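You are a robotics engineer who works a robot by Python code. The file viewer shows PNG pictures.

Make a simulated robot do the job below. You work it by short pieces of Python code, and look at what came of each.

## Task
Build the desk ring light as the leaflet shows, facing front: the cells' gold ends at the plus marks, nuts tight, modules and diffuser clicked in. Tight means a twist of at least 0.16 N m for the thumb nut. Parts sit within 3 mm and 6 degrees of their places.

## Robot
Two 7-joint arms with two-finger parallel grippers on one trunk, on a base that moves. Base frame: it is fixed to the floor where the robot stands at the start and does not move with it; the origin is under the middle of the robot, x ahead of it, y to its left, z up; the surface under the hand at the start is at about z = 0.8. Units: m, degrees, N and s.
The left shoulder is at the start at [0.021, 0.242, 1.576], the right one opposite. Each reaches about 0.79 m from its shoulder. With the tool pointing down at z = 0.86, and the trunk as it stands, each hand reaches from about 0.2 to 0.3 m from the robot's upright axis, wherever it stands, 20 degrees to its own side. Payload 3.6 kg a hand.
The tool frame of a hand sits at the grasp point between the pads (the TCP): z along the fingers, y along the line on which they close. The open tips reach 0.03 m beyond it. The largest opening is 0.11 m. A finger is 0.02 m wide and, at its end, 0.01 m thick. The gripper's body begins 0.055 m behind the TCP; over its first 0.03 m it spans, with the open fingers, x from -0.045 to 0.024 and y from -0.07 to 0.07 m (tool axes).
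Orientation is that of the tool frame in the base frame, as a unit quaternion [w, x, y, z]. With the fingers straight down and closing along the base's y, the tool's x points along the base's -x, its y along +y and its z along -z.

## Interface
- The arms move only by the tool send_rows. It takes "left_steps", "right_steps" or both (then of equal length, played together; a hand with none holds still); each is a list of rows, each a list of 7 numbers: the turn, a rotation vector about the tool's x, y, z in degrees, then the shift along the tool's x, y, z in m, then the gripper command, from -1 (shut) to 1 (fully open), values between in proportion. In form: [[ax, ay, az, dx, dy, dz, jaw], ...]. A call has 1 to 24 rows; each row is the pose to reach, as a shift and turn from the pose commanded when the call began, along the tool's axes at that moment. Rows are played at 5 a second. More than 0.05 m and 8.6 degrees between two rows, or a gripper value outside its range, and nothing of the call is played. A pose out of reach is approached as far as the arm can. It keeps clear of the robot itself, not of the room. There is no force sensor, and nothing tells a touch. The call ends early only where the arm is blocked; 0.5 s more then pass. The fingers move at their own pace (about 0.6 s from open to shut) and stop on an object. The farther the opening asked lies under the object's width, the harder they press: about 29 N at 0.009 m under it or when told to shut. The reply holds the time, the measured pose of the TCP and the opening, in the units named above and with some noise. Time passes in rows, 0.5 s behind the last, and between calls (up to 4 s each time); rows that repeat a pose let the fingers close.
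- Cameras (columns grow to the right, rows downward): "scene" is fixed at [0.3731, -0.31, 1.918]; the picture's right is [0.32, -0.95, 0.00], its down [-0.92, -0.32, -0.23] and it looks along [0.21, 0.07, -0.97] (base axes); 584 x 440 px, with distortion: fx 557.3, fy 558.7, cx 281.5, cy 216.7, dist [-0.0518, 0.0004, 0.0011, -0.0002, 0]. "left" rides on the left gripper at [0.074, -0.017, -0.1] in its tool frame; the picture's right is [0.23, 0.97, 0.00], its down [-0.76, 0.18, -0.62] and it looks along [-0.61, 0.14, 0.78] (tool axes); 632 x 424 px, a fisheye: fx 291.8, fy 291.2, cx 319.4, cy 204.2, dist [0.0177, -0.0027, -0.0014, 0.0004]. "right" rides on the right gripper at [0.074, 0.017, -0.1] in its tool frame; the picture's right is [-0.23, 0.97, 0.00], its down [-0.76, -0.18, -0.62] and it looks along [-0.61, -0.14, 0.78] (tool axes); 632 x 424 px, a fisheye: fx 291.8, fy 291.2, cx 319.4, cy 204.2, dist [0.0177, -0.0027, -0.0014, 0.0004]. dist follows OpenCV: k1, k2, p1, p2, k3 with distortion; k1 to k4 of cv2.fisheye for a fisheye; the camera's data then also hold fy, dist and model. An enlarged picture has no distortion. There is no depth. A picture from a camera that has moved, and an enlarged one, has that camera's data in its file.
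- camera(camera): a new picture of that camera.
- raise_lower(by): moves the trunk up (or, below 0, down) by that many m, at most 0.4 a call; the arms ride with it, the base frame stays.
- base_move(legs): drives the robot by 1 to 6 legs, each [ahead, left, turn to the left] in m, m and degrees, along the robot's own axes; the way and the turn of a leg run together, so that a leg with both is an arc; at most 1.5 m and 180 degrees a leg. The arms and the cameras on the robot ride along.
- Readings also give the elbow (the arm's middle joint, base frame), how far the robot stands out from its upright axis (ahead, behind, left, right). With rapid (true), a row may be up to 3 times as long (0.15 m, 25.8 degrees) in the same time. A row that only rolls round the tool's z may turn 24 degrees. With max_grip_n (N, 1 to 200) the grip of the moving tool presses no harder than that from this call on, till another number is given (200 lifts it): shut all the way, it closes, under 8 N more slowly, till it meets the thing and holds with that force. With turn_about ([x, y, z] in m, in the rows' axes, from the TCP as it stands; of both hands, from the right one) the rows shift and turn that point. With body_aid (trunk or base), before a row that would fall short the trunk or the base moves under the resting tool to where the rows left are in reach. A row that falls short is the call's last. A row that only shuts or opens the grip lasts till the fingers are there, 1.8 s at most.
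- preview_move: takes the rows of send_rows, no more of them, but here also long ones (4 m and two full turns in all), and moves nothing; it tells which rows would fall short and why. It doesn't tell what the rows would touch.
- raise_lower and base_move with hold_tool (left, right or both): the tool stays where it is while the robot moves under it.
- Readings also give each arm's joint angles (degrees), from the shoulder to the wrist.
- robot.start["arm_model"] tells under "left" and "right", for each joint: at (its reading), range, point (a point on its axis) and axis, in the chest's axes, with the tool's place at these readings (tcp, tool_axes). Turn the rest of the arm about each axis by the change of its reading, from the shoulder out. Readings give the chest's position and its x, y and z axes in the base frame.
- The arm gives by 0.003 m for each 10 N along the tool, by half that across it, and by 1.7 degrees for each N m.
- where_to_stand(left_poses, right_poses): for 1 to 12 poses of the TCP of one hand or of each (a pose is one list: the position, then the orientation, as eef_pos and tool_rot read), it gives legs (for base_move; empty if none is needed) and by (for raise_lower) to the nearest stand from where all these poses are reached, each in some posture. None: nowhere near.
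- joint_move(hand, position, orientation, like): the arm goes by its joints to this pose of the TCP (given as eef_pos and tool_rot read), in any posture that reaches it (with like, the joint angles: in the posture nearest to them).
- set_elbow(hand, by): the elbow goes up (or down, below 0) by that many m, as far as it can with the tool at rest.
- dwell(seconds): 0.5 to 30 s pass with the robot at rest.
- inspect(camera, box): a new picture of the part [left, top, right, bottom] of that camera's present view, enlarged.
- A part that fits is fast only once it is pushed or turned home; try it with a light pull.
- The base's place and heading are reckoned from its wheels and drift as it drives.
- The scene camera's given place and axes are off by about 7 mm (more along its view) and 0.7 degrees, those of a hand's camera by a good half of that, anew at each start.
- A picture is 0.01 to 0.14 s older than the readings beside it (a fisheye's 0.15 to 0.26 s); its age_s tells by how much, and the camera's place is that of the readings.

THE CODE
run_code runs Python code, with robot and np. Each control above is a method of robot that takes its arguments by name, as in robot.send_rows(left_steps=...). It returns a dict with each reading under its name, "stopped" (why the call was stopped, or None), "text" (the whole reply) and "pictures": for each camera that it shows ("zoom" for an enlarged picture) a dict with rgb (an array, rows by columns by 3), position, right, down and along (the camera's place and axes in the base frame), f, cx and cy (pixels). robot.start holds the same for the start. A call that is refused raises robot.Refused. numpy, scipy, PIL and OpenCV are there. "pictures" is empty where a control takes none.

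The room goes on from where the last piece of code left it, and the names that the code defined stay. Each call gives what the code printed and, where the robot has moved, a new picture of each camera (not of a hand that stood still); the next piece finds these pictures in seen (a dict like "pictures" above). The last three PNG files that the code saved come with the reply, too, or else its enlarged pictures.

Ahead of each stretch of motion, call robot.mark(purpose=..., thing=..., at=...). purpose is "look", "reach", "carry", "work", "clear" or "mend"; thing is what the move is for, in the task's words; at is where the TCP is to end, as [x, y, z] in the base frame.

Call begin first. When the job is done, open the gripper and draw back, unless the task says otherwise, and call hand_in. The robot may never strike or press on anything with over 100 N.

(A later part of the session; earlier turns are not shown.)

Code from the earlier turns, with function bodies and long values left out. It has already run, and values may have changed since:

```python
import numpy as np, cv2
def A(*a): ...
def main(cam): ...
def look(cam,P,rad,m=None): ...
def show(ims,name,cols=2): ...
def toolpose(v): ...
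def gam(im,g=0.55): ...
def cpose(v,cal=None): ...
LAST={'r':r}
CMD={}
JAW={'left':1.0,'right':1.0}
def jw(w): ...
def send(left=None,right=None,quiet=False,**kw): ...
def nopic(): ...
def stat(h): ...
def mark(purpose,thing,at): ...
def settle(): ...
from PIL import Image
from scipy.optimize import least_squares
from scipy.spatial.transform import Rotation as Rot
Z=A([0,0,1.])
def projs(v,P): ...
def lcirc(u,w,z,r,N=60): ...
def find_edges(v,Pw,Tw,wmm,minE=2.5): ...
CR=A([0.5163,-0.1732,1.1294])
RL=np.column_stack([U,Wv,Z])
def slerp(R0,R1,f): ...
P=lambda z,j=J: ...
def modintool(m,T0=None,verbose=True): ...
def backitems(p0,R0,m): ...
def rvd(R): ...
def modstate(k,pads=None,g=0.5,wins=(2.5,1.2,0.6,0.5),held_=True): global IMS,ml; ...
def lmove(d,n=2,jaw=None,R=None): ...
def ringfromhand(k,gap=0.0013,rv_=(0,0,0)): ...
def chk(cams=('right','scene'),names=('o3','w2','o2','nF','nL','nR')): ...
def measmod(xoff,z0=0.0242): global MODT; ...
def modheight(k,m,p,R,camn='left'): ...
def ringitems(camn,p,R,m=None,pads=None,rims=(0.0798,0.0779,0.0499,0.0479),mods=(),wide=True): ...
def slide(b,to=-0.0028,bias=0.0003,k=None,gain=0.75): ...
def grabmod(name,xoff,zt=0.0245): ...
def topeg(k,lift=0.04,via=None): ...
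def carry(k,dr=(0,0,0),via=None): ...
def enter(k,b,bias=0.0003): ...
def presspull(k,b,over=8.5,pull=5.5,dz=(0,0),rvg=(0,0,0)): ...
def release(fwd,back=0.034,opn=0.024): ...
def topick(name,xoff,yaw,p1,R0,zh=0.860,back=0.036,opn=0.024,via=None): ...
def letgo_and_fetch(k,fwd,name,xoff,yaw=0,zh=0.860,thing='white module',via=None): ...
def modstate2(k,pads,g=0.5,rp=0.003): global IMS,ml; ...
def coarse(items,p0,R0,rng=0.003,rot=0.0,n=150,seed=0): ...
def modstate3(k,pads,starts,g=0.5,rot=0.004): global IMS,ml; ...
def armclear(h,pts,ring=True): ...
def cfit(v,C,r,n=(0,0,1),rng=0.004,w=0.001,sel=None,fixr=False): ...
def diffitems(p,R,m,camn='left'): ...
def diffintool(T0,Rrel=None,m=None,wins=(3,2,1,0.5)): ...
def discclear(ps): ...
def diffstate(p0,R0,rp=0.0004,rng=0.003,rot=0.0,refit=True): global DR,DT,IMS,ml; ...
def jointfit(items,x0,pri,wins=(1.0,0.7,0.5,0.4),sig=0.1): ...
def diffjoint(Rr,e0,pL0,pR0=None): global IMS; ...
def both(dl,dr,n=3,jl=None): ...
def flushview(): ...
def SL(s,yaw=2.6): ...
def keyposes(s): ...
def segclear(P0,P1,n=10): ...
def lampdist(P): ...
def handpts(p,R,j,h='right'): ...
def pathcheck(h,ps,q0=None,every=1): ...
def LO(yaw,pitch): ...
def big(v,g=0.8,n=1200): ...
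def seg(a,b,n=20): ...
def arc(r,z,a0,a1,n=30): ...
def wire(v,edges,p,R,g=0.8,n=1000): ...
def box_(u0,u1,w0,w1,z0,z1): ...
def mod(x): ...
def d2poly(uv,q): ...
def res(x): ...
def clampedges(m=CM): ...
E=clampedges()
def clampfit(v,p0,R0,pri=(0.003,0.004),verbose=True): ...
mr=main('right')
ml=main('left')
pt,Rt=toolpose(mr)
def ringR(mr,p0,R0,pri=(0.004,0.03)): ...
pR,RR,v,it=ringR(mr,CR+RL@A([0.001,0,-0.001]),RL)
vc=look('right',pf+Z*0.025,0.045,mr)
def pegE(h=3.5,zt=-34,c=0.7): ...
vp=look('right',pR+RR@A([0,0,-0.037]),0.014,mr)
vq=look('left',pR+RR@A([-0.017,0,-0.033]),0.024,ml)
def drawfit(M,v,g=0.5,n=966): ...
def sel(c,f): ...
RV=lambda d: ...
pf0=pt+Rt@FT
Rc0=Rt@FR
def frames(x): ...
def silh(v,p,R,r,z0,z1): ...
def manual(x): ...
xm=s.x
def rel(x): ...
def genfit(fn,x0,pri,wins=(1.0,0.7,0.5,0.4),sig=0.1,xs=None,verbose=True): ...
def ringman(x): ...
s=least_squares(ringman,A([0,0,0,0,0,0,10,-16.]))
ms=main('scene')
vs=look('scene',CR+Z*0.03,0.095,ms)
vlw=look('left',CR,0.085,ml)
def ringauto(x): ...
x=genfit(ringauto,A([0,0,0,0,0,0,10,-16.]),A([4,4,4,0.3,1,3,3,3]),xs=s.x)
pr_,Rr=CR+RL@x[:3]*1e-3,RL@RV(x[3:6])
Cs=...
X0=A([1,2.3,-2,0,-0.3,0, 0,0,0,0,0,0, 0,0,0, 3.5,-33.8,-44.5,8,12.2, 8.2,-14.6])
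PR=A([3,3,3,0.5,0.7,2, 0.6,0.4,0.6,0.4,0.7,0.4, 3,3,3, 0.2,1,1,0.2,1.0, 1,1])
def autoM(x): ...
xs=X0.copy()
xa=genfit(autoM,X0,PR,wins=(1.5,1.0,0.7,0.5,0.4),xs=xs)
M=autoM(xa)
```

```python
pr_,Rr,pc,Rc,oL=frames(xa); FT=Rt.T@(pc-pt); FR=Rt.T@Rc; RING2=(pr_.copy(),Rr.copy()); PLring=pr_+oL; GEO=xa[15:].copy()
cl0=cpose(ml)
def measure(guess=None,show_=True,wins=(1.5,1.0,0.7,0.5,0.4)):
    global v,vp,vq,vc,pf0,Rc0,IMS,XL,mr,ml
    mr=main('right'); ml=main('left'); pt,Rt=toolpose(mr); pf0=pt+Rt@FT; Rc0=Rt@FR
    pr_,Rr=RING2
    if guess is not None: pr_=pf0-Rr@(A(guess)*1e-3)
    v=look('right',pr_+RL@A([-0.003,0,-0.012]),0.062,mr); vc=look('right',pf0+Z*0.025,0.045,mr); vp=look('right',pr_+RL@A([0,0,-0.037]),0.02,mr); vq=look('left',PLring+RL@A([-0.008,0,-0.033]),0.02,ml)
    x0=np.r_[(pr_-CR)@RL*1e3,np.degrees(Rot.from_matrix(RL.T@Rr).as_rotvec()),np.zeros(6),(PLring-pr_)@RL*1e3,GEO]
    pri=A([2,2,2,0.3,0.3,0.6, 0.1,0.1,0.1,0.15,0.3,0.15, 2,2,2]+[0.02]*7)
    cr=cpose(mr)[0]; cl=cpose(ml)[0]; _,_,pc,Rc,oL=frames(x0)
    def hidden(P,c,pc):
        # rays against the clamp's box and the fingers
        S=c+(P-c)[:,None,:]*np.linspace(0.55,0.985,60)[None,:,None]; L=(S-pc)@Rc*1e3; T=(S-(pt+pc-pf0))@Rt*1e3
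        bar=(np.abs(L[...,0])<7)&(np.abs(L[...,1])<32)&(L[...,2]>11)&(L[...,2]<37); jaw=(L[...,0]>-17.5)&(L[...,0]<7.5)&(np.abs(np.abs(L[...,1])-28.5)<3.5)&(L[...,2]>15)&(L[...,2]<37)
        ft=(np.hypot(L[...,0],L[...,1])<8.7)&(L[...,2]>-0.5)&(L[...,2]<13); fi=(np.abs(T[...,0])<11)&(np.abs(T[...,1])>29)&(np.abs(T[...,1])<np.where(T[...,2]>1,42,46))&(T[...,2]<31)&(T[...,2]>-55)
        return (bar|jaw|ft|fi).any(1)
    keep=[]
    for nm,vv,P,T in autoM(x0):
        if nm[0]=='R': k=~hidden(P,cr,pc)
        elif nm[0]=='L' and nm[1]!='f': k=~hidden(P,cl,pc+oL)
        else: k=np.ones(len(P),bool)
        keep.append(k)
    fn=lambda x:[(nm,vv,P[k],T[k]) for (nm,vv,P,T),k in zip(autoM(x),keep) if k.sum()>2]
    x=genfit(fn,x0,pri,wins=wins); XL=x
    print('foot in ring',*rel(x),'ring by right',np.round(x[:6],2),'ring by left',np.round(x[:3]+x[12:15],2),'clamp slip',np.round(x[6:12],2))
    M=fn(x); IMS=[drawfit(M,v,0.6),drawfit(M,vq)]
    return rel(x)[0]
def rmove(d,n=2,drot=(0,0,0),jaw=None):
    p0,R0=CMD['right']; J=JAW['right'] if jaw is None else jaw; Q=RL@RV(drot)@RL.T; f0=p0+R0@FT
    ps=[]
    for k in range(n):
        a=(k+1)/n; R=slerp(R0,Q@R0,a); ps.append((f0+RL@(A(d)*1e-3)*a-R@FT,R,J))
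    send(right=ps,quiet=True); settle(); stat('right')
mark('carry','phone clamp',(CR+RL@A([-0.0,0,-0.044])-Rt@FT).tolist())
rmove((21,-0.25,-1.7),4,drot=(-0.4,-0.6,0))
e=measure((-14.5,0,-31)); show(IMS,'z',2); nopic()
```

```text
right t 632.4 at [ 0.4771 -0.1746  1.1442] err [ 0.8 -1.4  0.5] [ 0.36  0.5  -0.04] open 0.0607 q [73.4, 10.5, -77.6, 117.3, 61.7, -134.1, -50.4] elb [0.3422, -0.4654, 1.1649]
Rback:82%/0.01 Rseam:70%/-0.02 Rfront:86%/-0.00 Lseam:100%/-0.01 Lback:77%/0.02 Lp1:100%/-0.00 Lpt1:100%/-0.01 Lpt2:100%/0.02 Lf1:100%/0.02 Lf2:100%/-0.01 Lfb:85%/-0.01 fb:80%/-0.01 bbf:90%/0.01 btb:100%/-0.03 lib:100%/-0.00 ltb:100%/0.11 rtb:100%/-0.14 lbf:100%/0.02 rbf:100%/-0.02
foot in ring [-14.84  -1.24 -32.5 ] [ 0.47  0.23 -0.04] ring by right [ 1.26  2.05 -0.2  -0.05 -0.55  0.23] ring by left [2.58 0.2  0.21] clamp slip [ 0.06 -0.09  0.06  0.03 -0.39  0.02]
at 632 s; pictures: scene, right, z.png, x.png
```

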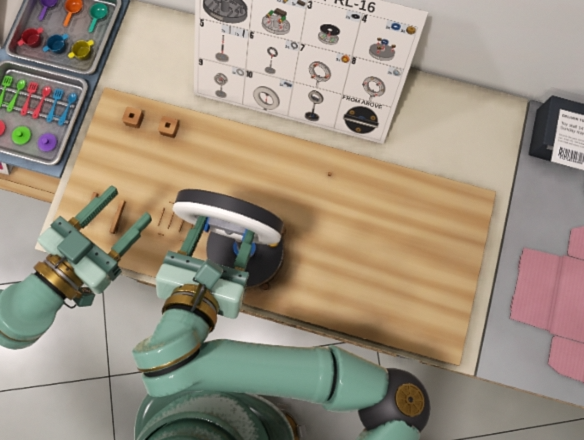

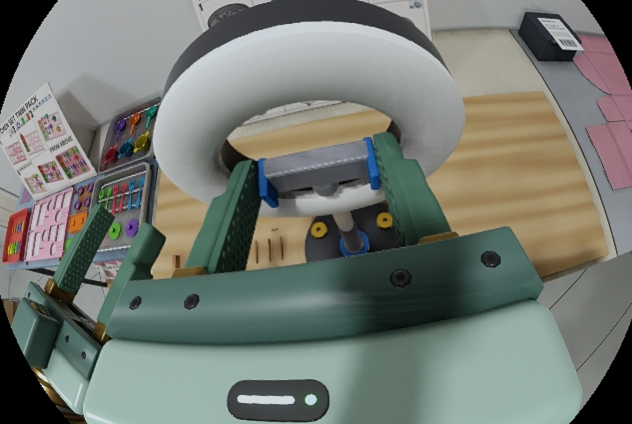

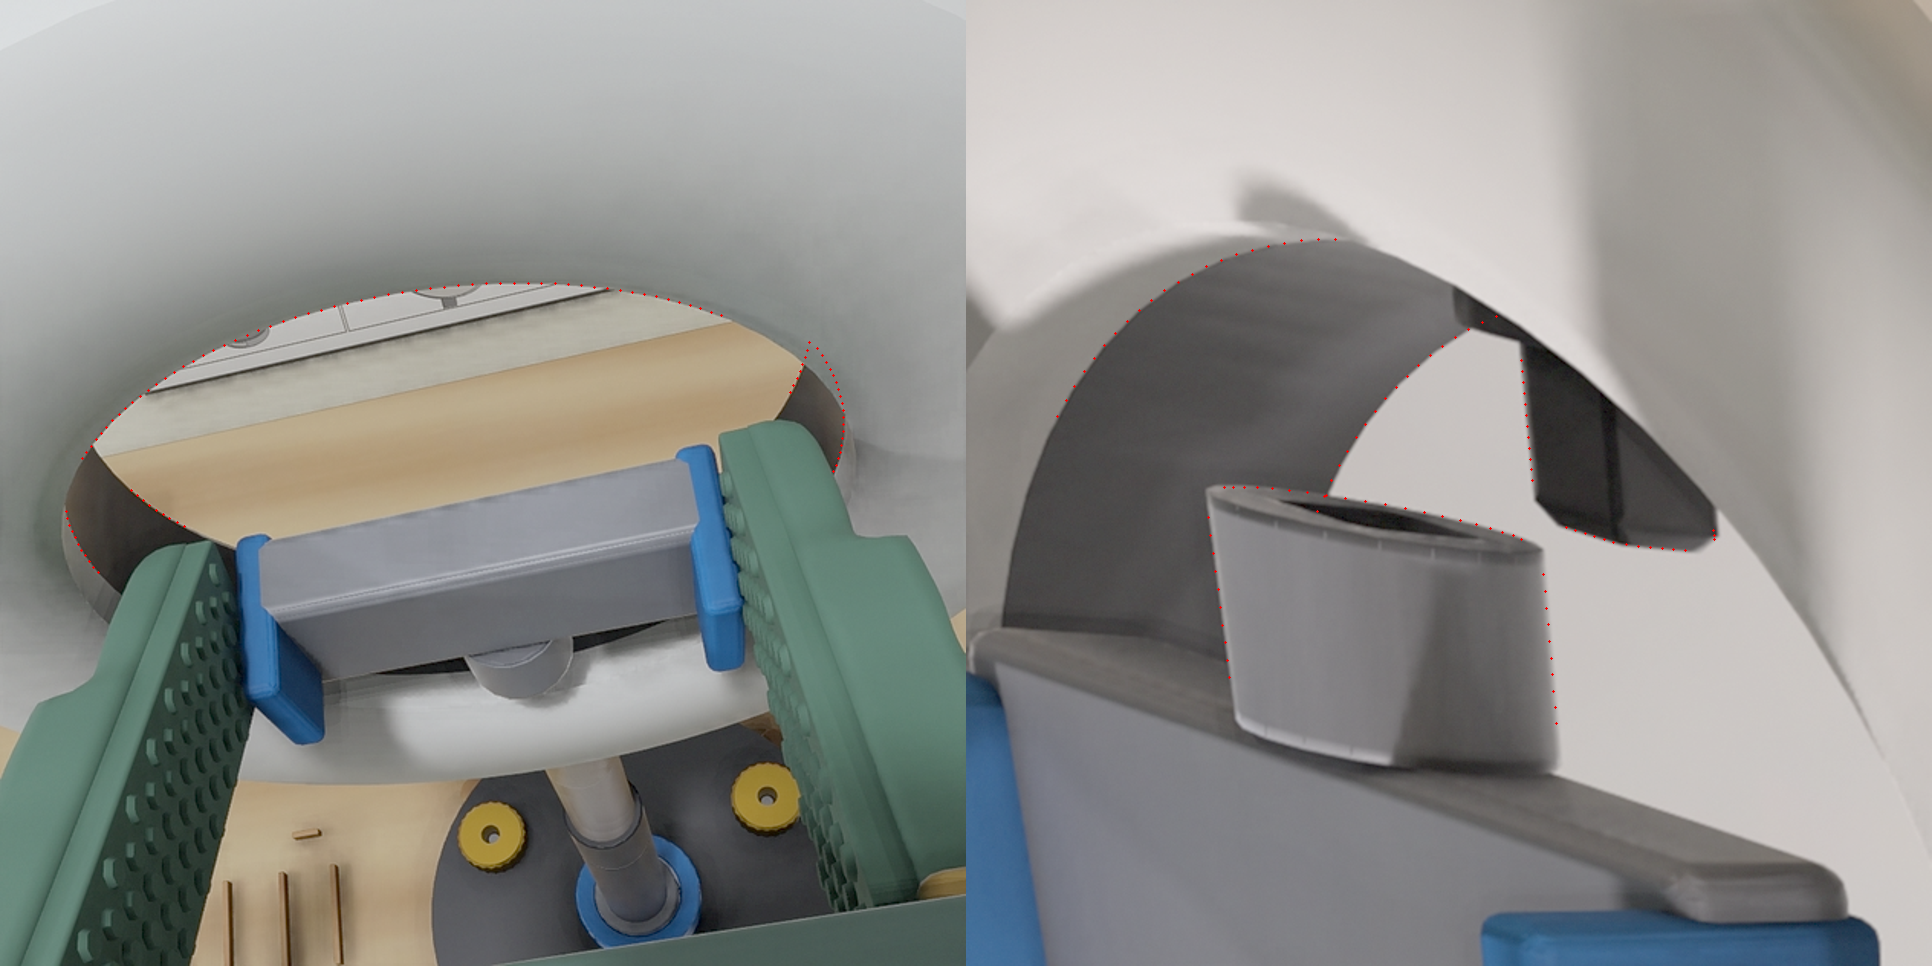

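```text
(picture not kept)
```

```python
p0,R0=CMD['right']; J=JAW['right']
send(right=[(p0+RL@A(d)*1e-3,R0,J) for d in [(1,1.0,1.8),(3,1.3,2.0),(8,1.3,2.0),(12.5,1.3,1.9),(14.3,1.3,1.8)]],quiet=True); settle(); stat('right')
e=measure((-0.5,0,-31)); show(IMS,'z',2); nopic()
```

```text
right t 634.3 at [ 0.4915 -0.1738  1.1455] err [ 1.  -2.6  0. ] [ 0.37  0.42 -0.01] open 0.0607 q [74.7, 10.6, -77.8, 114.6, 59.9, -129.6, -53.4] elb [0.3438, -0.4651, 1.1719]
Rseam:40%/0.10 Rfront:100%/-0.01 Lseam:100%/-0.01 Lback:90%/0.02 Lp1:100%/-0.01 Lpt1:100%/0.01 Lpt2:100%/-0.00 Lf1:100%/0.03 Lf2:100%/-0.04 Lfb:100%/0.00 fb:100%/0.02 bbf:95%/0.05 btb:100%/-0.04 lib:100%/0.01 ltb:100%/0.13 rtb:100%/-0.05 lbf:100%/0.02 rbf:100%/-0.02
foot in ring [ -0.73  -0.42 -31.06] [ 0.34  0.19 -0.17] ring by right [ 1.65  1.25 -0.61  0.1  -0.37  0.4 ] ring by left [ 2.95 -0.21  0.25] clamp slip [ 0.01 -0.04 -0.09  0.03 -0.16  0.03]
at 634 s; pictures: scene, right, z.png, x.png
```

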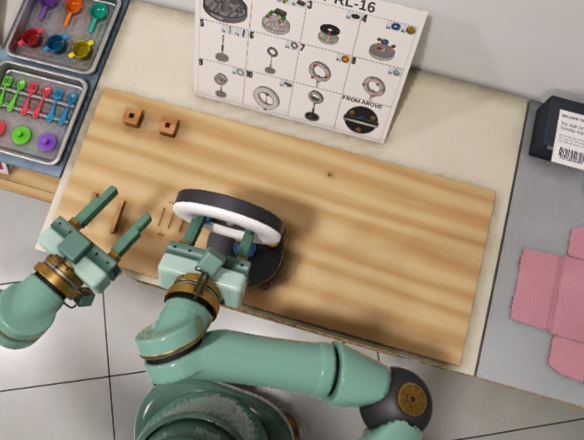

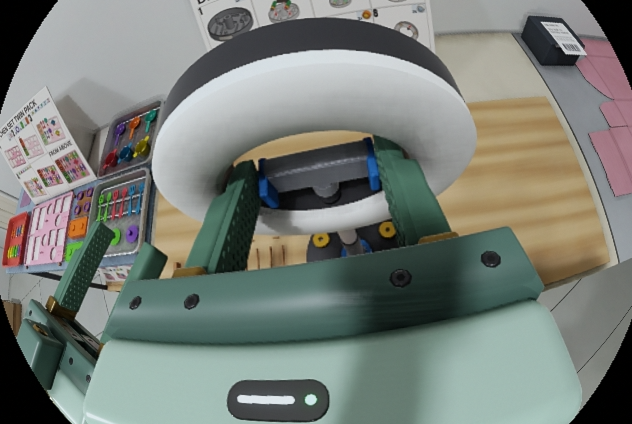

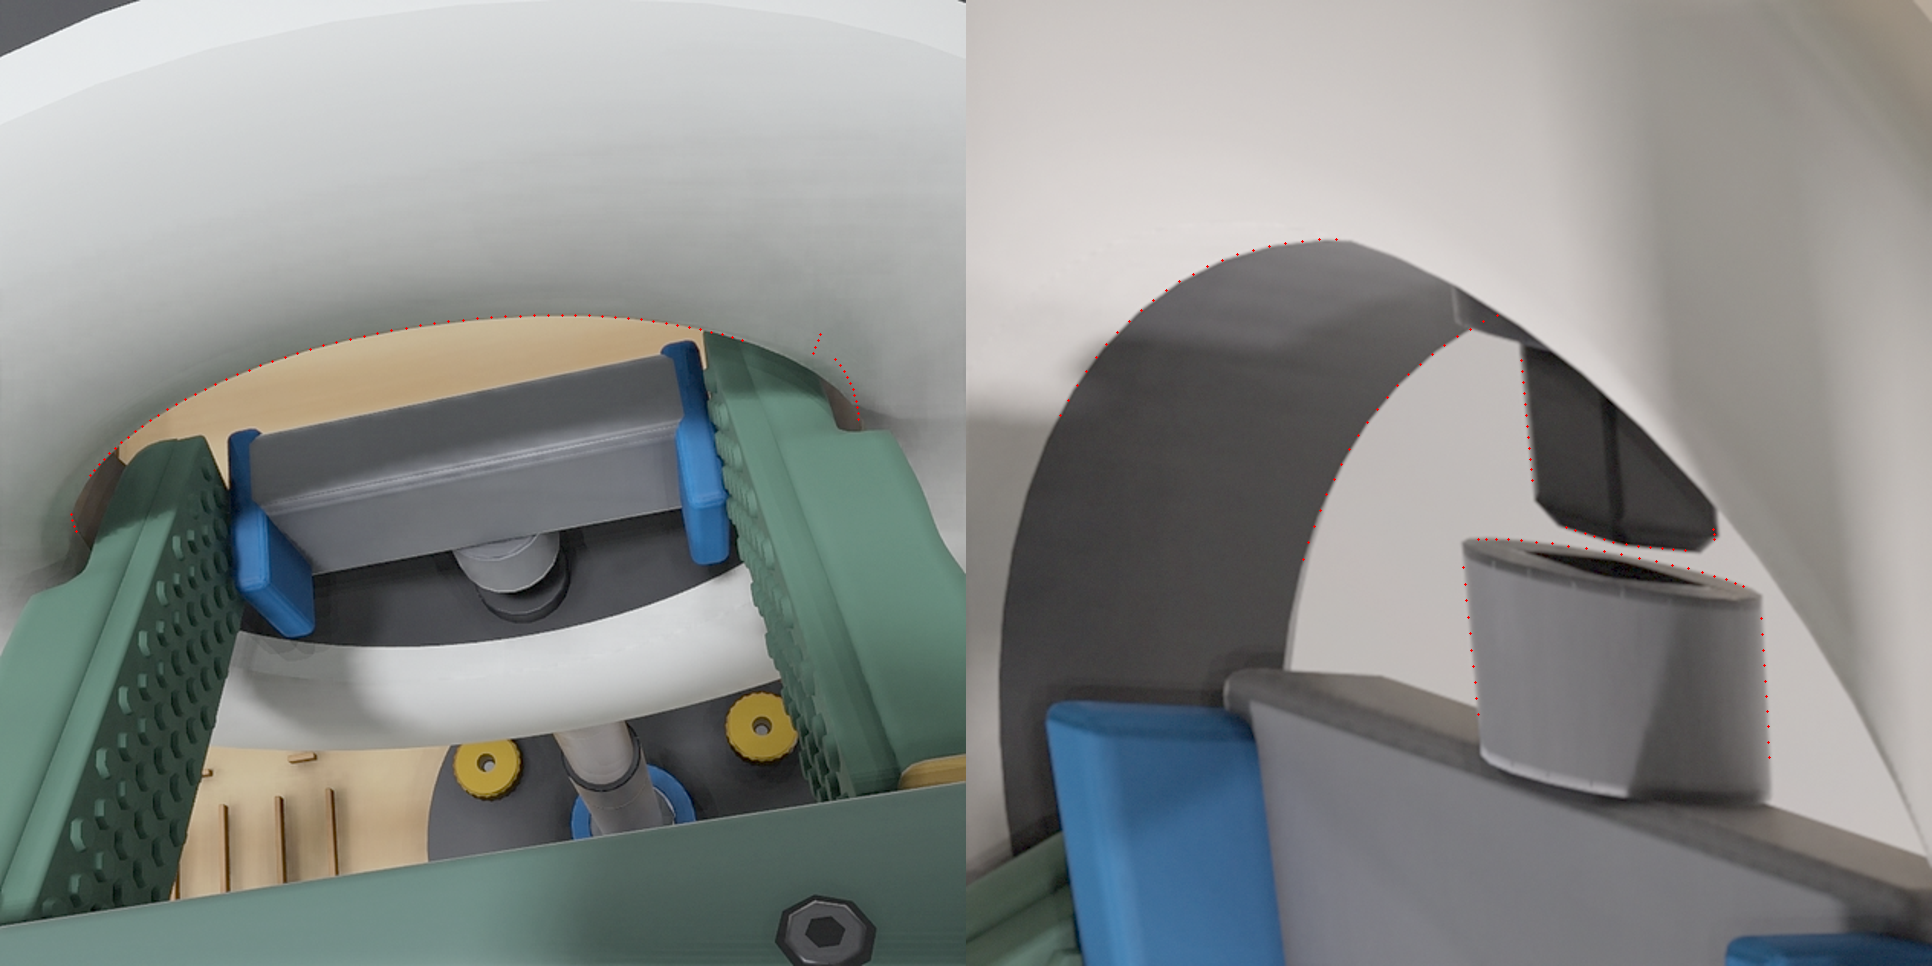

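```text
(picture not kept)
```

```python
p0,R0=CMD['right']; J=JAW['right']
send(right=[(p0+RL@A(d)*1e-3,R0,J) for d in [(0.7,0.4,-0.8),(0.7,0.4,-2.2),(0.7,0.4,-3.8),(0.7,0.4,-5.5)]],quiet=True); settle(); stat('right')
e=measure((0,0,-36.8)); show(IMS,'z',2); nopic()
```

```text
right t 636.0 at [ 0.4921 -0.1743  1.1392] err [ 0.9 -3.5 -0.8] [ 0.27  0.44 -0.08] open 0.0607 q [74.5, 10.7, -78.5, 114.2, 58.8, -128.5, -53.7] elb [0.3463, -0.4625, 1.1691]
Rseam:58%/-0.00 Rfront:100%/-0.00 Lseam:100%/-0.01 Lback:89%/0.02 Lp1:100%/-0.00 Lf1:60%/0.06 Lf2:90%/-0.03 Lfb:35%/-0.03 fb:100%/0.01 bbf:95%/0.04 btb:100%/-0.05 lib:100%/0.02 ltb:100%/0.11 rtb:100%/-0.05 lbf:75%/0.03 rbf:100%/-0.02
foot in ring [  0.24   0.21 -36.56] [ 0.47  0.34 -0.05] ring by right [ 1.08  0.15 -1.35 -0.12 -0.5   0.21] ring by left [ 3.05 -0.28  0.26] clamp slip [-0.   -0.05 -0.05  0.05 -0.17  0.03]
at 636 s; pictures: scene, right, z.png, x.png
```

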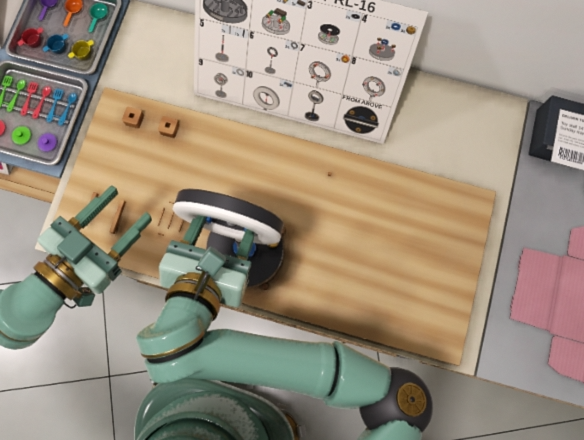

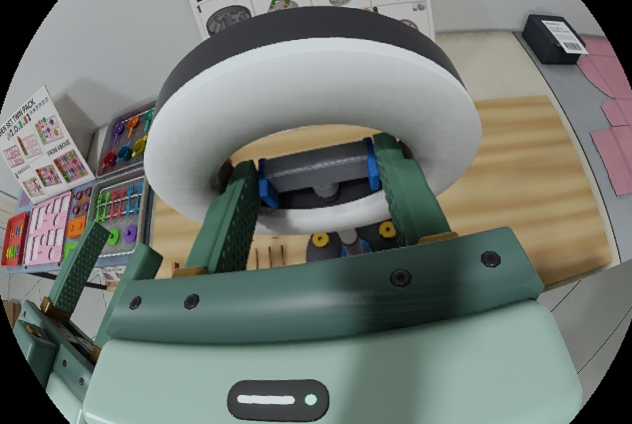

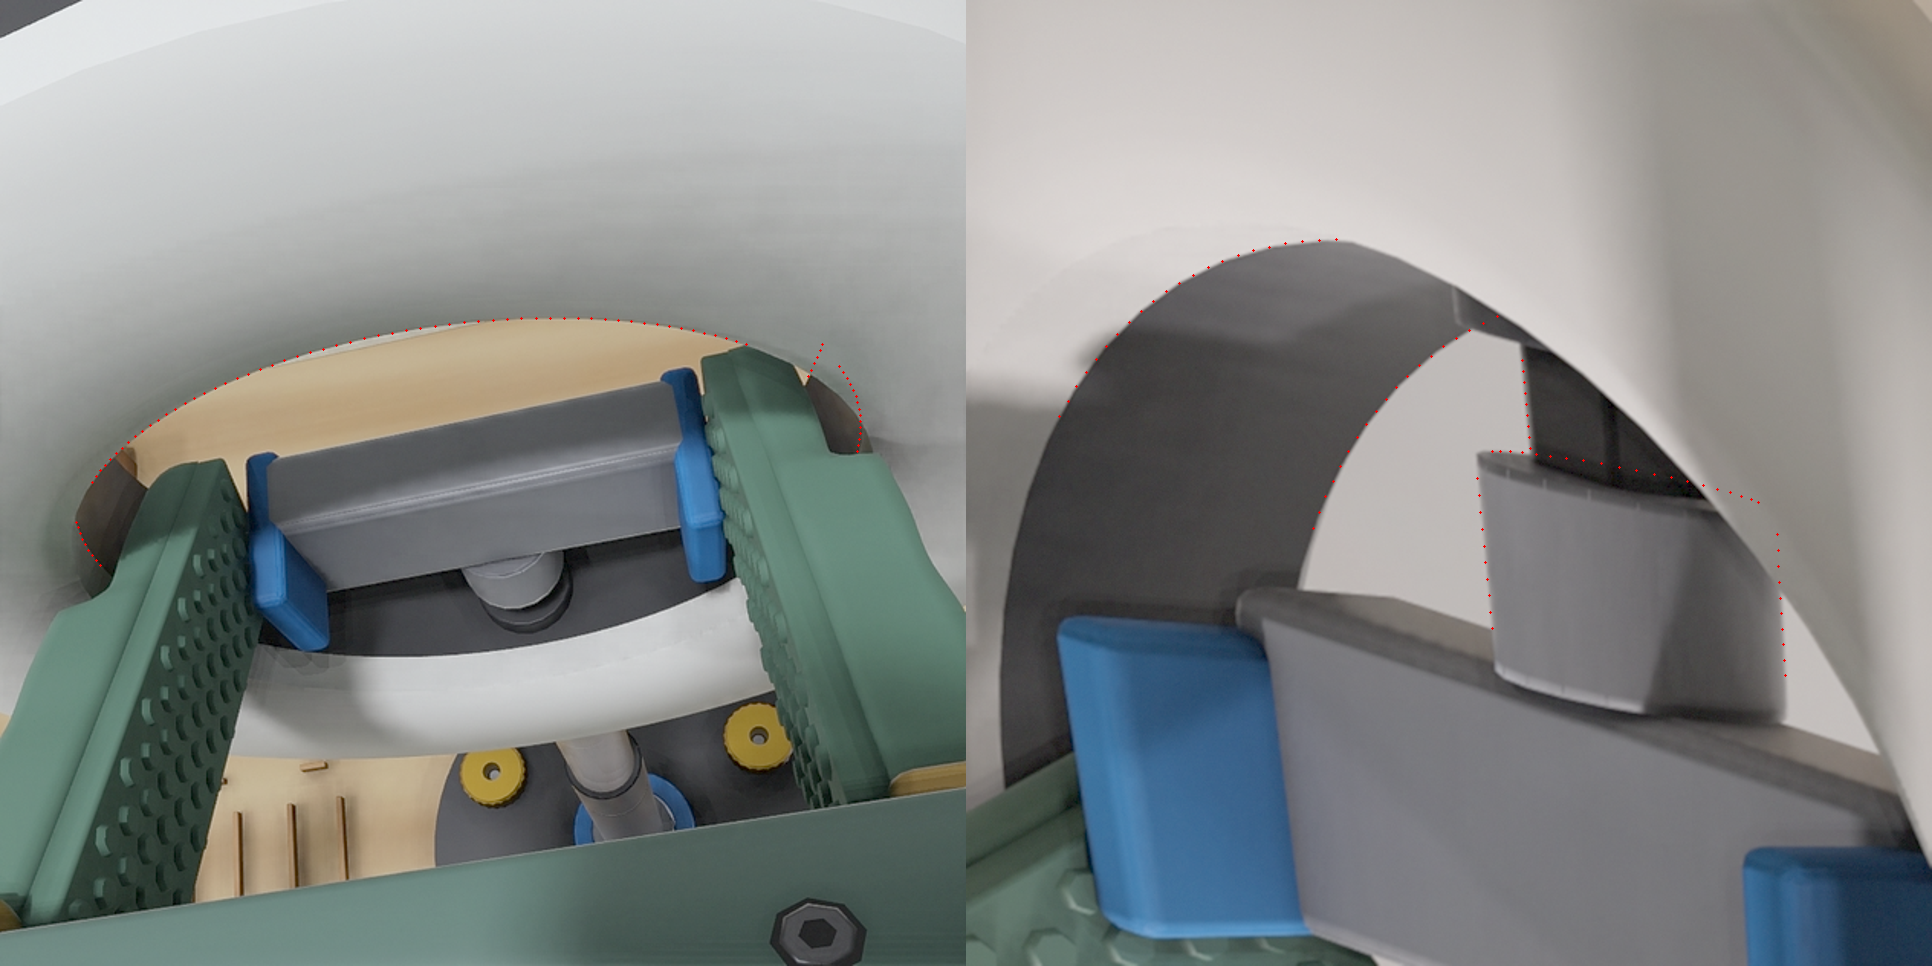

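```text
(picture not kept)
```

```python
mark('work','phone clamp',(CR+RL@A([0.001,0,-0.0445])-Rt@FT).tolist())
rmove((-0.1,-0.1,-10.2),5)
e=measure((0,0,-44.3)); 
vz=look('right',pf0+RL@A([-0.005,0,0.002]),0.014,mr)
show(IMS+[big(vz,0.5,966)],'z',2); nopic()
```

```text
right t 637.7 at [ 0.4931 -0.1729  1.1328] err [ 2.  -1.9  3. ] [0.39 0.19 0.01] open 0.0607 q [74.0, 10.9, -79.6, 113.9, 56.9, -127.1, -53.8] elb [0.3431, -0.4651, 1.1673]
Rback:69%/0.04 Rseam:77%/0.00 Rfront:93%/0.01 Lseam:100%/0.01 Lback:100%/-0.01 Lf2:100%/-0.01 fb:100%/0.01 bbf:100%/0.01 btb:100%/-0.04 lib:100%/-0.00 ltb:100%/0.11 rtb:100%/-0.04 lbf:100%/0.04 rbf:75%/-0.04
foot in ring [  0.31   0.38 -44.14] [0.54 0.09 0.  ] ring by right [ 2.33  1.49 -0.13 -0.14 -0.53  0.22] ring by left [2.8  0.72 0.15] clamp slip [ 0.05 -0.06 -0.1  -0.01 -0.19  0.01]
at 638 s; pictures: scene, right, z.png, x.png
```

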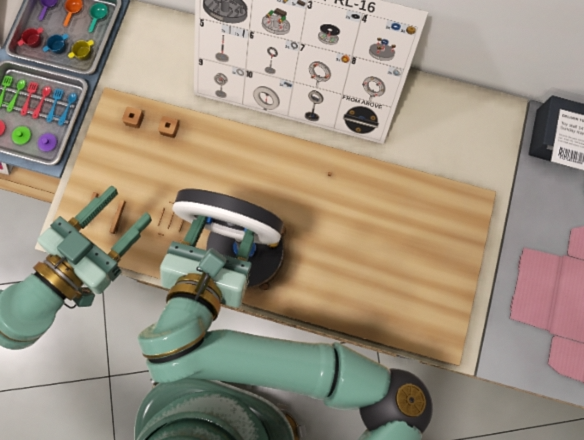

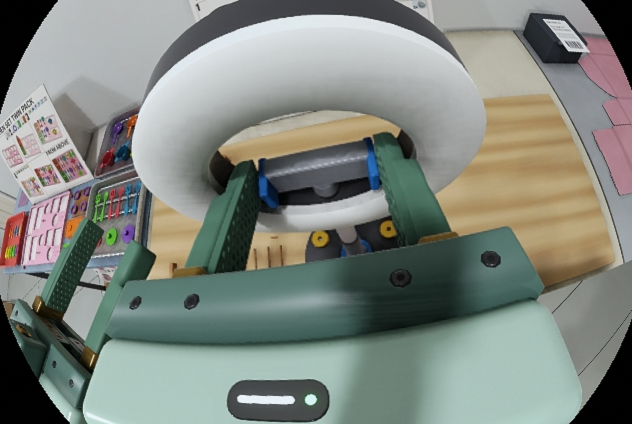

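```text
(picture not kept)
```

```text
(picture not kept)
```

```python
p0,R0=CMD['right']; J=JAW['right']
send(right=[(p0+RL@A(d)*1e-3,R0,J) for d in [(0,0,-1.8),(0,0,-1.8),(0,0,1.0),(0,0,3.0),(0,0,4.6)]],quiet=True); settle(); stat('right')
e=measure((0,0,-43)); 
vz=look('right',pf0+RL@A([-0.005,0,0.002]),0.014,mr)
show(IMS+[big(vz,0.5,966)],'z',2); nopic()
```

```text
right t 639.7 at [ 0.4931 -0.1729  1.1348] err [ 2.  -2.   0.4] [ 0.33  0.4  -0.02] open 0.0607 q [74.2, 10.8, -79.0, 114.0, 57.9, -127.8, -53.8] elb [0.3451, -0.4646, 1.1687]
Rback:66%/0.06 Rseam:62%/-0.01 Rfront:100%/-0.00 Lseam:100%/0.00 Lback:83%/-0.01 Lf2:100%/-0.01 Lfb:20%/0.03 fb:100%/0.02 bbf:100%/0.03 btb:100%/-0.05 lib:100%/0.03 ltb:100%/0.11 rtb:100%/-0.06 lbf:100%/0.06 rbf:75%/-0.05
foot in ring [  0.31   0.32 -40.91] [0.51 0.27 0.02] ring by right [ 2.15  1.45 -1.39 -0.14 -0.51  0.19] ring by left [2.68 0.77 0.11] clamp slip [ 0.01 -0.05 -0.03  0.02 -0.2   0.02]
at 640 s; pictures: scene, right, z.png, x.png
```

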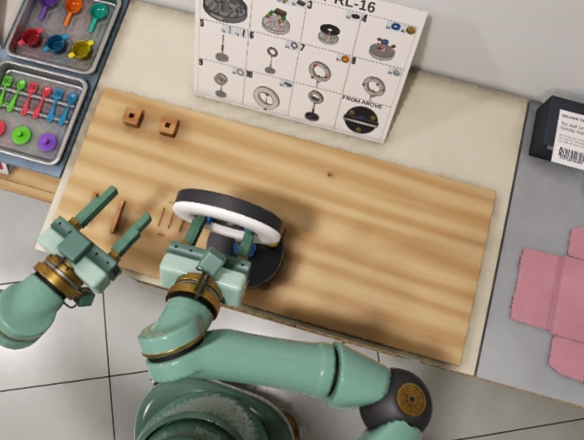

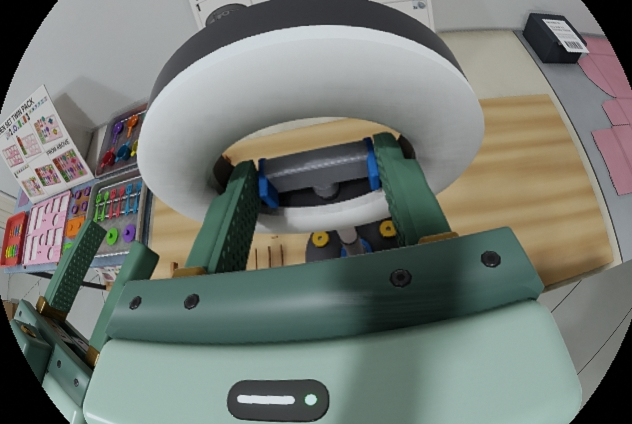

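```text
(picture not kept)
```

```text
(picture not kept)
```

```python
p0,R0=CMD['right']; J=JAW['right']; JO=jw(0.065)
send(right=[(p0+RL@A(d)*1e-3,R0,J) for d in [(0,-0.2,-2.0),(0,-0.3,-4.0),(0,-0.3,-5.6),(0,-0.3,-5.6),(0,-0.3,-3.4)]],quiet=True)
mark('clear','phone clamp',[0.40,-0.29,1.19])
p0,R0=CMD['right']
send(right=[(p0,R0,JO)],quiet=True); settle(); stat('right')
e=measure((0,0,-44)); 
vz=look('right',pf0+RL@A([0,0,0.025]),0.05,mr)
show(IMS+[big(vz,0.6,966)],'z',2); nopic()
```

```text
right t 642.3 at [ 0.4914 -0.1735  1.1307] err [ 0.3 -2.3 -0.3] [0.36 0.45 0.  ] open 0.0651 q [73.9, 11.0, -79.4, 114.0, 57.2, -127.3, -53.8] elb [0.3435, -0.4669, 1.1647]
Rback:38%/-0.07 Rseam:42%/0.03 Rfront:47%/0.01 Lseam:27%/0.01 Lfb:15%/-0.03 fb:53%/-0.03 bbf:80%/0.16 btb:100%/-0.01 ltb:75%/-0.00 rtb:75%/-0.22 rbf:75%/-0.07
foot in ring [  1.46  -1.14 -42.81] [0.13 1.56 2.54] ring by right [-0.06  2.69 -3.39 -0.13 -0.31 -1.73] ring by left [2.29 1.41 0.63] clamp slip [ 0.57  0.17  0.24 -0.38  1.23  0.6 ]
at 642 s; pictures: scene, right, z.png, x.png
```

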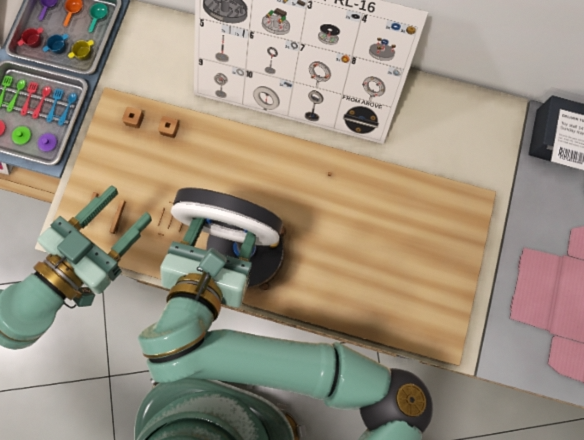

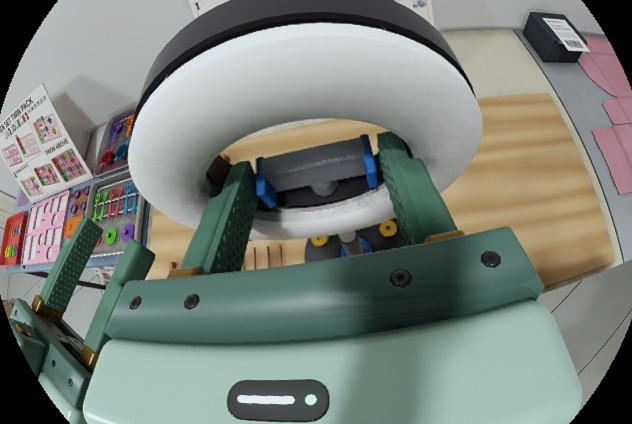

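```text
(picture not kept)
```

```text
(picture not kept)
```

```python
mr=main('right'); ml=main('left'); ms=main('scene')
a=look('right',CR+RL@A([-0.012,0,0.07]),0.05,mr); b=look('left',CR+RL@A([-0.01,0,0.0]),0.07,ml); c=look('scene',CR+Z*0.03,0.095,ms); d=look('left',CR+RL@A([-0.01,0.03,-0.06]),0.035,ml)
show([big(a,0.6,1000),big(b,0.6,1000),np.array(Image.fromarray(gam(c['rgb'],0.7)).resize((1000,758),Image.BICUBIC)),big(d,0.6,1000)],'z',2)
Image.fromarray(np.vstack([np.array(Image.fromarray(gam(m['rgb'],0.7)).resize((1264,848),Image.BICUBIC)) for m in (mr,ml)])).save('y.png')
```

```text
at 642 s; pictures: z.png, y.png
```

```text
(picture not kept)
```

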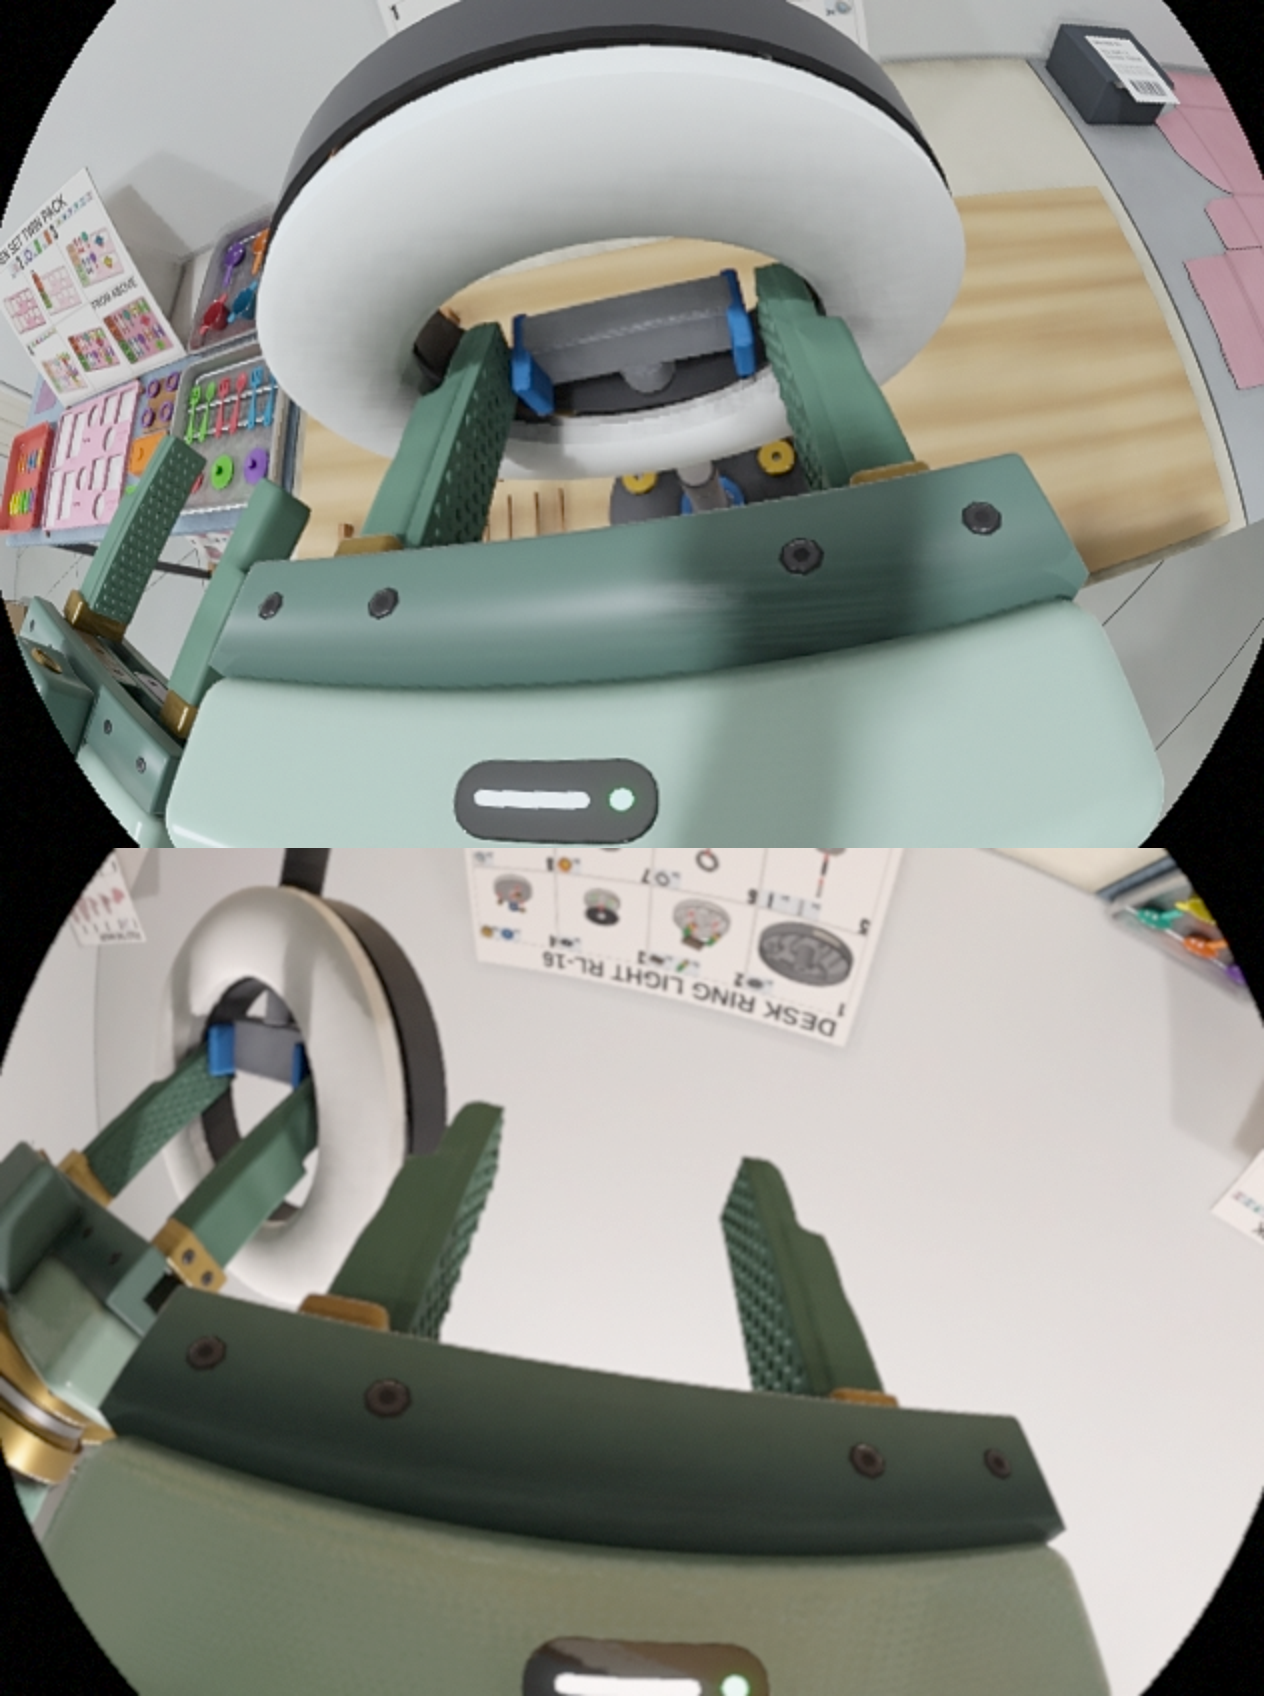

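```python
pt,Rt=toolpose(mr)
vt=look('right',CR+RL@A([-0.012,0,0.07]),0.045,mr); vb=look('right',CR+RL@A([-0.008,0,-0.015]),0.06,mr); vl=look('left',CR+RL@A([-0.01,0,-0.04]),0.028,ml); vo=look('left',CR+RL@A([-0.005,0.05,-0.035]),0.04,ml)
ang=lambda L:np.degrees(np.arctan2(L[:,2],L[:,1]))%360
def arcL(u,r,a0,a1,n=30):
    t=np.radians(np.linspace(a0,a1,n)); return np.c_[np.full(n,u),r*np.cos(t),r*np.sin(t)]*1e-3,np.c_[0*t,-np.sin(t),np.cos(t)]
def fr2(x):
    pr_=CR+RL@x[:3]*1e-3; Rr=RL@RV(x[3:6]); Rd=Rr@RV([0,x[9],x[10]]); pd=pr_+Rr@(A([-10,0,0])+x[6:9])*1e-3
    return pr_,Rr,pd,Rd,RL@x[11:14]*1e-3
def M2(x):
    pr_,Rr,pd,Rd,oL=fr2(x); M=[]
    def add(nm,vv,p_,R_,e_): M.append((nm,vv,p_+e_[0]@R_.T,e_[1]@R_.T))
    add('r_ob',vt,pr_,Rr,arcL(x[14],79.9,55,125)); add('r_of',vt,pr_,Rr,arcL(-10,79.9,60,120)); add('r_if',vb,pr_,Rr,arcL(-10,48,235,295)); add('r_ib',vb,pr_,Rr,arcL(7.9,48,330,350,8))
    add('d_ou',vt,pd,Rd,arcL(0,79.9,55,125)); add('d_iu',vb,pd,Rd,arcL(0,48,240,295)); add('d_if',vb,pd,Rd,arcL(-5.3,48,50,130))
    add('Lr_if',vl,pr_+oL,Rr,arcL(-10,48,215,262)); add('Lr_ib',vl,pr_+oL,Rr,arcL(7.9,48,228,242,10)); add('Lr_ob',vo,pr_+oL,Rr,arcL(x[14],79.9,300,350))
    add('Ld_iu',vl,pd+oL,Rd,arcL(0,48,215,265)); add('Ld_ou',vo,pd+oL,Rd,arcL(0,79.9,305,355))
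    return M
X2=A([2.5,2.6,-1.5,-0.3,0,0, -4.5,0,-1.2,0,0, 0.6,-0.7,1.6, 9.3]); P2=A([2,2,2,0.5,0.7,1.5, 2,2,2,2,2, 1.5,1.5,1.5, 0.7])
x2=genfit(M2,X2,P2,wins=(1.6,1.2,0.8,0.5,0.4)); print(np.round(x2,2))
M=M2(x2); show([drawfit(M,vt,0.55),drawfit(M,vb,0.55),drawfit(M,vl,0.5),drawfit(M,vo,0.5)],'z',2); nopic()
```

```text
r_ob:93%/0.01 r_of:100%/-0.00 r_if:96%/-0.02 d_ou:83%/-0.08 d_iu:43%/0.00 d_if:86%/0.04 Lr_if:76%/-0.01 Lr_ib:80%/0.05 Lr_ob:100%/0.01 Ld_iu:33%/-0.00 Ld_ou:93%/-0.00
[ 0.57  2.28 -1.12 -0.3   0.43  0.24 -3.63 -2.38 -0.01 -1.6  -1.14  3.23  0.08  1.13  7.86]
at 642 s; pictures: z.png, x.png
```

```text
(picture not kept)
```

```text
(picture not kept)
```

```python
def man2(x):
    pr_,Rr,pd,Rd,oL=fr2(x)
    o=[(vb,pd,Rd,arcL(0,48,200,340,80),[(1330,649),(1450,643),(1550,619),(1650,578)],(966,0)),(vb,pd,Rd,arcL(-5.3,48,10,170,80),[(1060,413),(1150,354),(1300,303),(1480,283),(1620,294),(1730,329)],(966,0)),
       (vl,pd+oL,Rd,arcL(0,48,180,290,80),[(290,1650),(297,1570),(320,1500),(365,1448),(420,1410),(470,1396)],(0,966)),(vt,pd,Rd,arcL(0,79.9,10,170,120),[(270,590),(340,510),(450,440),(600,392),(730,380),(850,392),(960,425)],(0,0)),
       (vo,pd+oL,Rd,arcL(0,79.9,280,380,100),[(1400,1095),(1480,1190),(1560,1320),(1630,1465),(1690,1630),(1728,1790),(1735,1880)],(966,966))]
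    out=[]
    for vv,p_,R_,e_,qs,of in o:
        k=966/vv['rgb'].shape[1]; uv=(projs(vv,p_+e_[0]@R_.T)+0.5)*k-0.5; out+=[d2poly(uv,A(q)-A(of))/2.5 for q in qs]
    pri=P2.copy(); pri[:6]*=0.2; pri[11:]*=0.3; x0=x2.copy(); x0[6:11]=X2[6:11]; pri[6:11]=4
    return np.r_[out,(x-x0)/pri]
s=least_squares(man2,x2,loss='soft_l1'); print(np.round(s.x,2),np.round(s.fun[:30],1))
P2b=P2.copy(); P2b[6:11]=4
x2=genfit(M2,X2,P2b,wins=(0.6,0.5,0.4),xs=s.x); print(np.round(x2,2))
pr_,Rr,pd,Rd,oL=fr2(x2); op=LAST['r']['right_opening']
print('TCP in ring',np.round((pt-pr_)@Rr*1e3,1),'slant',np.degrees(np.arcsin(-(Rr.T@Rt)[2,2])))
for nm,loc in [('tip low',(-10,10,30)),('tip up',(10,10,30)),('step up',(10,14,2)),('step low',(-10,14,2)),('thin up@step',(10,10,2))]:
    for sy,sd in ((-1,'L'),(1,'R')):
        P=pt+Rt@A([loc[0]*1e-3,sy*(op/2+loc[1]*1e-3),loc[2]*1e-3]); a=(P-pr_)@Rr*1e3; b=(P-pd)@Rd*1e3
        print(nm,sd,'ring',np.round(a,1),'r',round(np.hypot(a[1],a[2]),1),'| diffuser',np.round(b,1),'r',round(np.hypot(b[1],b[2]),1))
M=M2(x2); show([drawfit(M,vt,0.55),drawfit(M,vb,0.55),drawfit(M,vl,0.5),drawfit(M,vo,0.5)],'z',2); nopic()
```

```text
[ 0.57  2.28 -1.12 -0.3   0.43  0.25 -3.75  0.38 -1.59  0.12  1.1   2.88 -0.    1.    7.86] [-0.8  0.4 -0.6 -1.9 -1.2 -0.1  0.2 -0.4 -0.5 -1.  -1.4  0.8  2.2 -0.2 -0.3 -0.4 -0.4 -0.7  1.   2.   1.7  0.3 -0.7  3.6  1.9 -1.3 -2.9 -2.2  0.6  1.2]
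r_ob:90%/0.01 r_of:100%/0.00 r_if:96%/-0.02 d_ou:50%/-0.24 d_iu:80%/0.10 d_if:96%/0.07 Lr_if:76%/0.02 Lr_ib:80%/0.02 Lr_ob:100%/0.00 Ld_iu:90%/-0.03 Ld_ou:100%/0.03
[ 0.44  2.23 -0.94 -0.3   0.31  0.27 -3.66 -0.09 -1.57  0.01  0.75  3.03  0.46  0.92  7.71]
TCP in ring [-26.9  -1.2   2. ] slant 29.79169887004375
tip low L ring [ -5.9  41.5 -21.2] r 46.6 | diffuser [  8.3  41.5 -19.6] r 45.9
tip low R ring [ -5.8 -43.6 -21.9] r 48.8 | diffuser [  7.3 -43.6 -20.3] r 48.1
tip up L ring [ 4.  41.4 -3.9] r 41.6 | diffuser [18.2 41.3 -2.3] r 41.3
tip up R ring [  4.1 -43.7  -4.5] r 43.9 | diffuser [ 17.2 -43.8  -3. ] r 43.9
step up L ring [-20.3  45.3  10.1] r 46.4 | diffuser [-6.1 45.4 11.6] r 46.9
step up R ring [-20.2 -47.8   9.4] r 48.7 | diffuser [ -7.1 -47.7  10.9] r 48.9
step low L ring [-30.2  45.4  -7.3] r 46.0 | diffuser [-16.   45.7  -5.7] r 46.0
step low R ring [-30.1 -47.7  -8. ] r 48.4 | diffuser [-17.1 -47.4  -6.4] r 47.8
thin up@step L ring [-20.3  41.3  10.1] r 42.5 | diffuser [-6.1 41.4 11.6] r 43.0
thin up@step R ring [-20.2 -43.8   9.4] r 44.8 | diffuser [ -7.1 -43.7  11. ] r 45.0
at 642 s; pictures: z.png, x.png
```

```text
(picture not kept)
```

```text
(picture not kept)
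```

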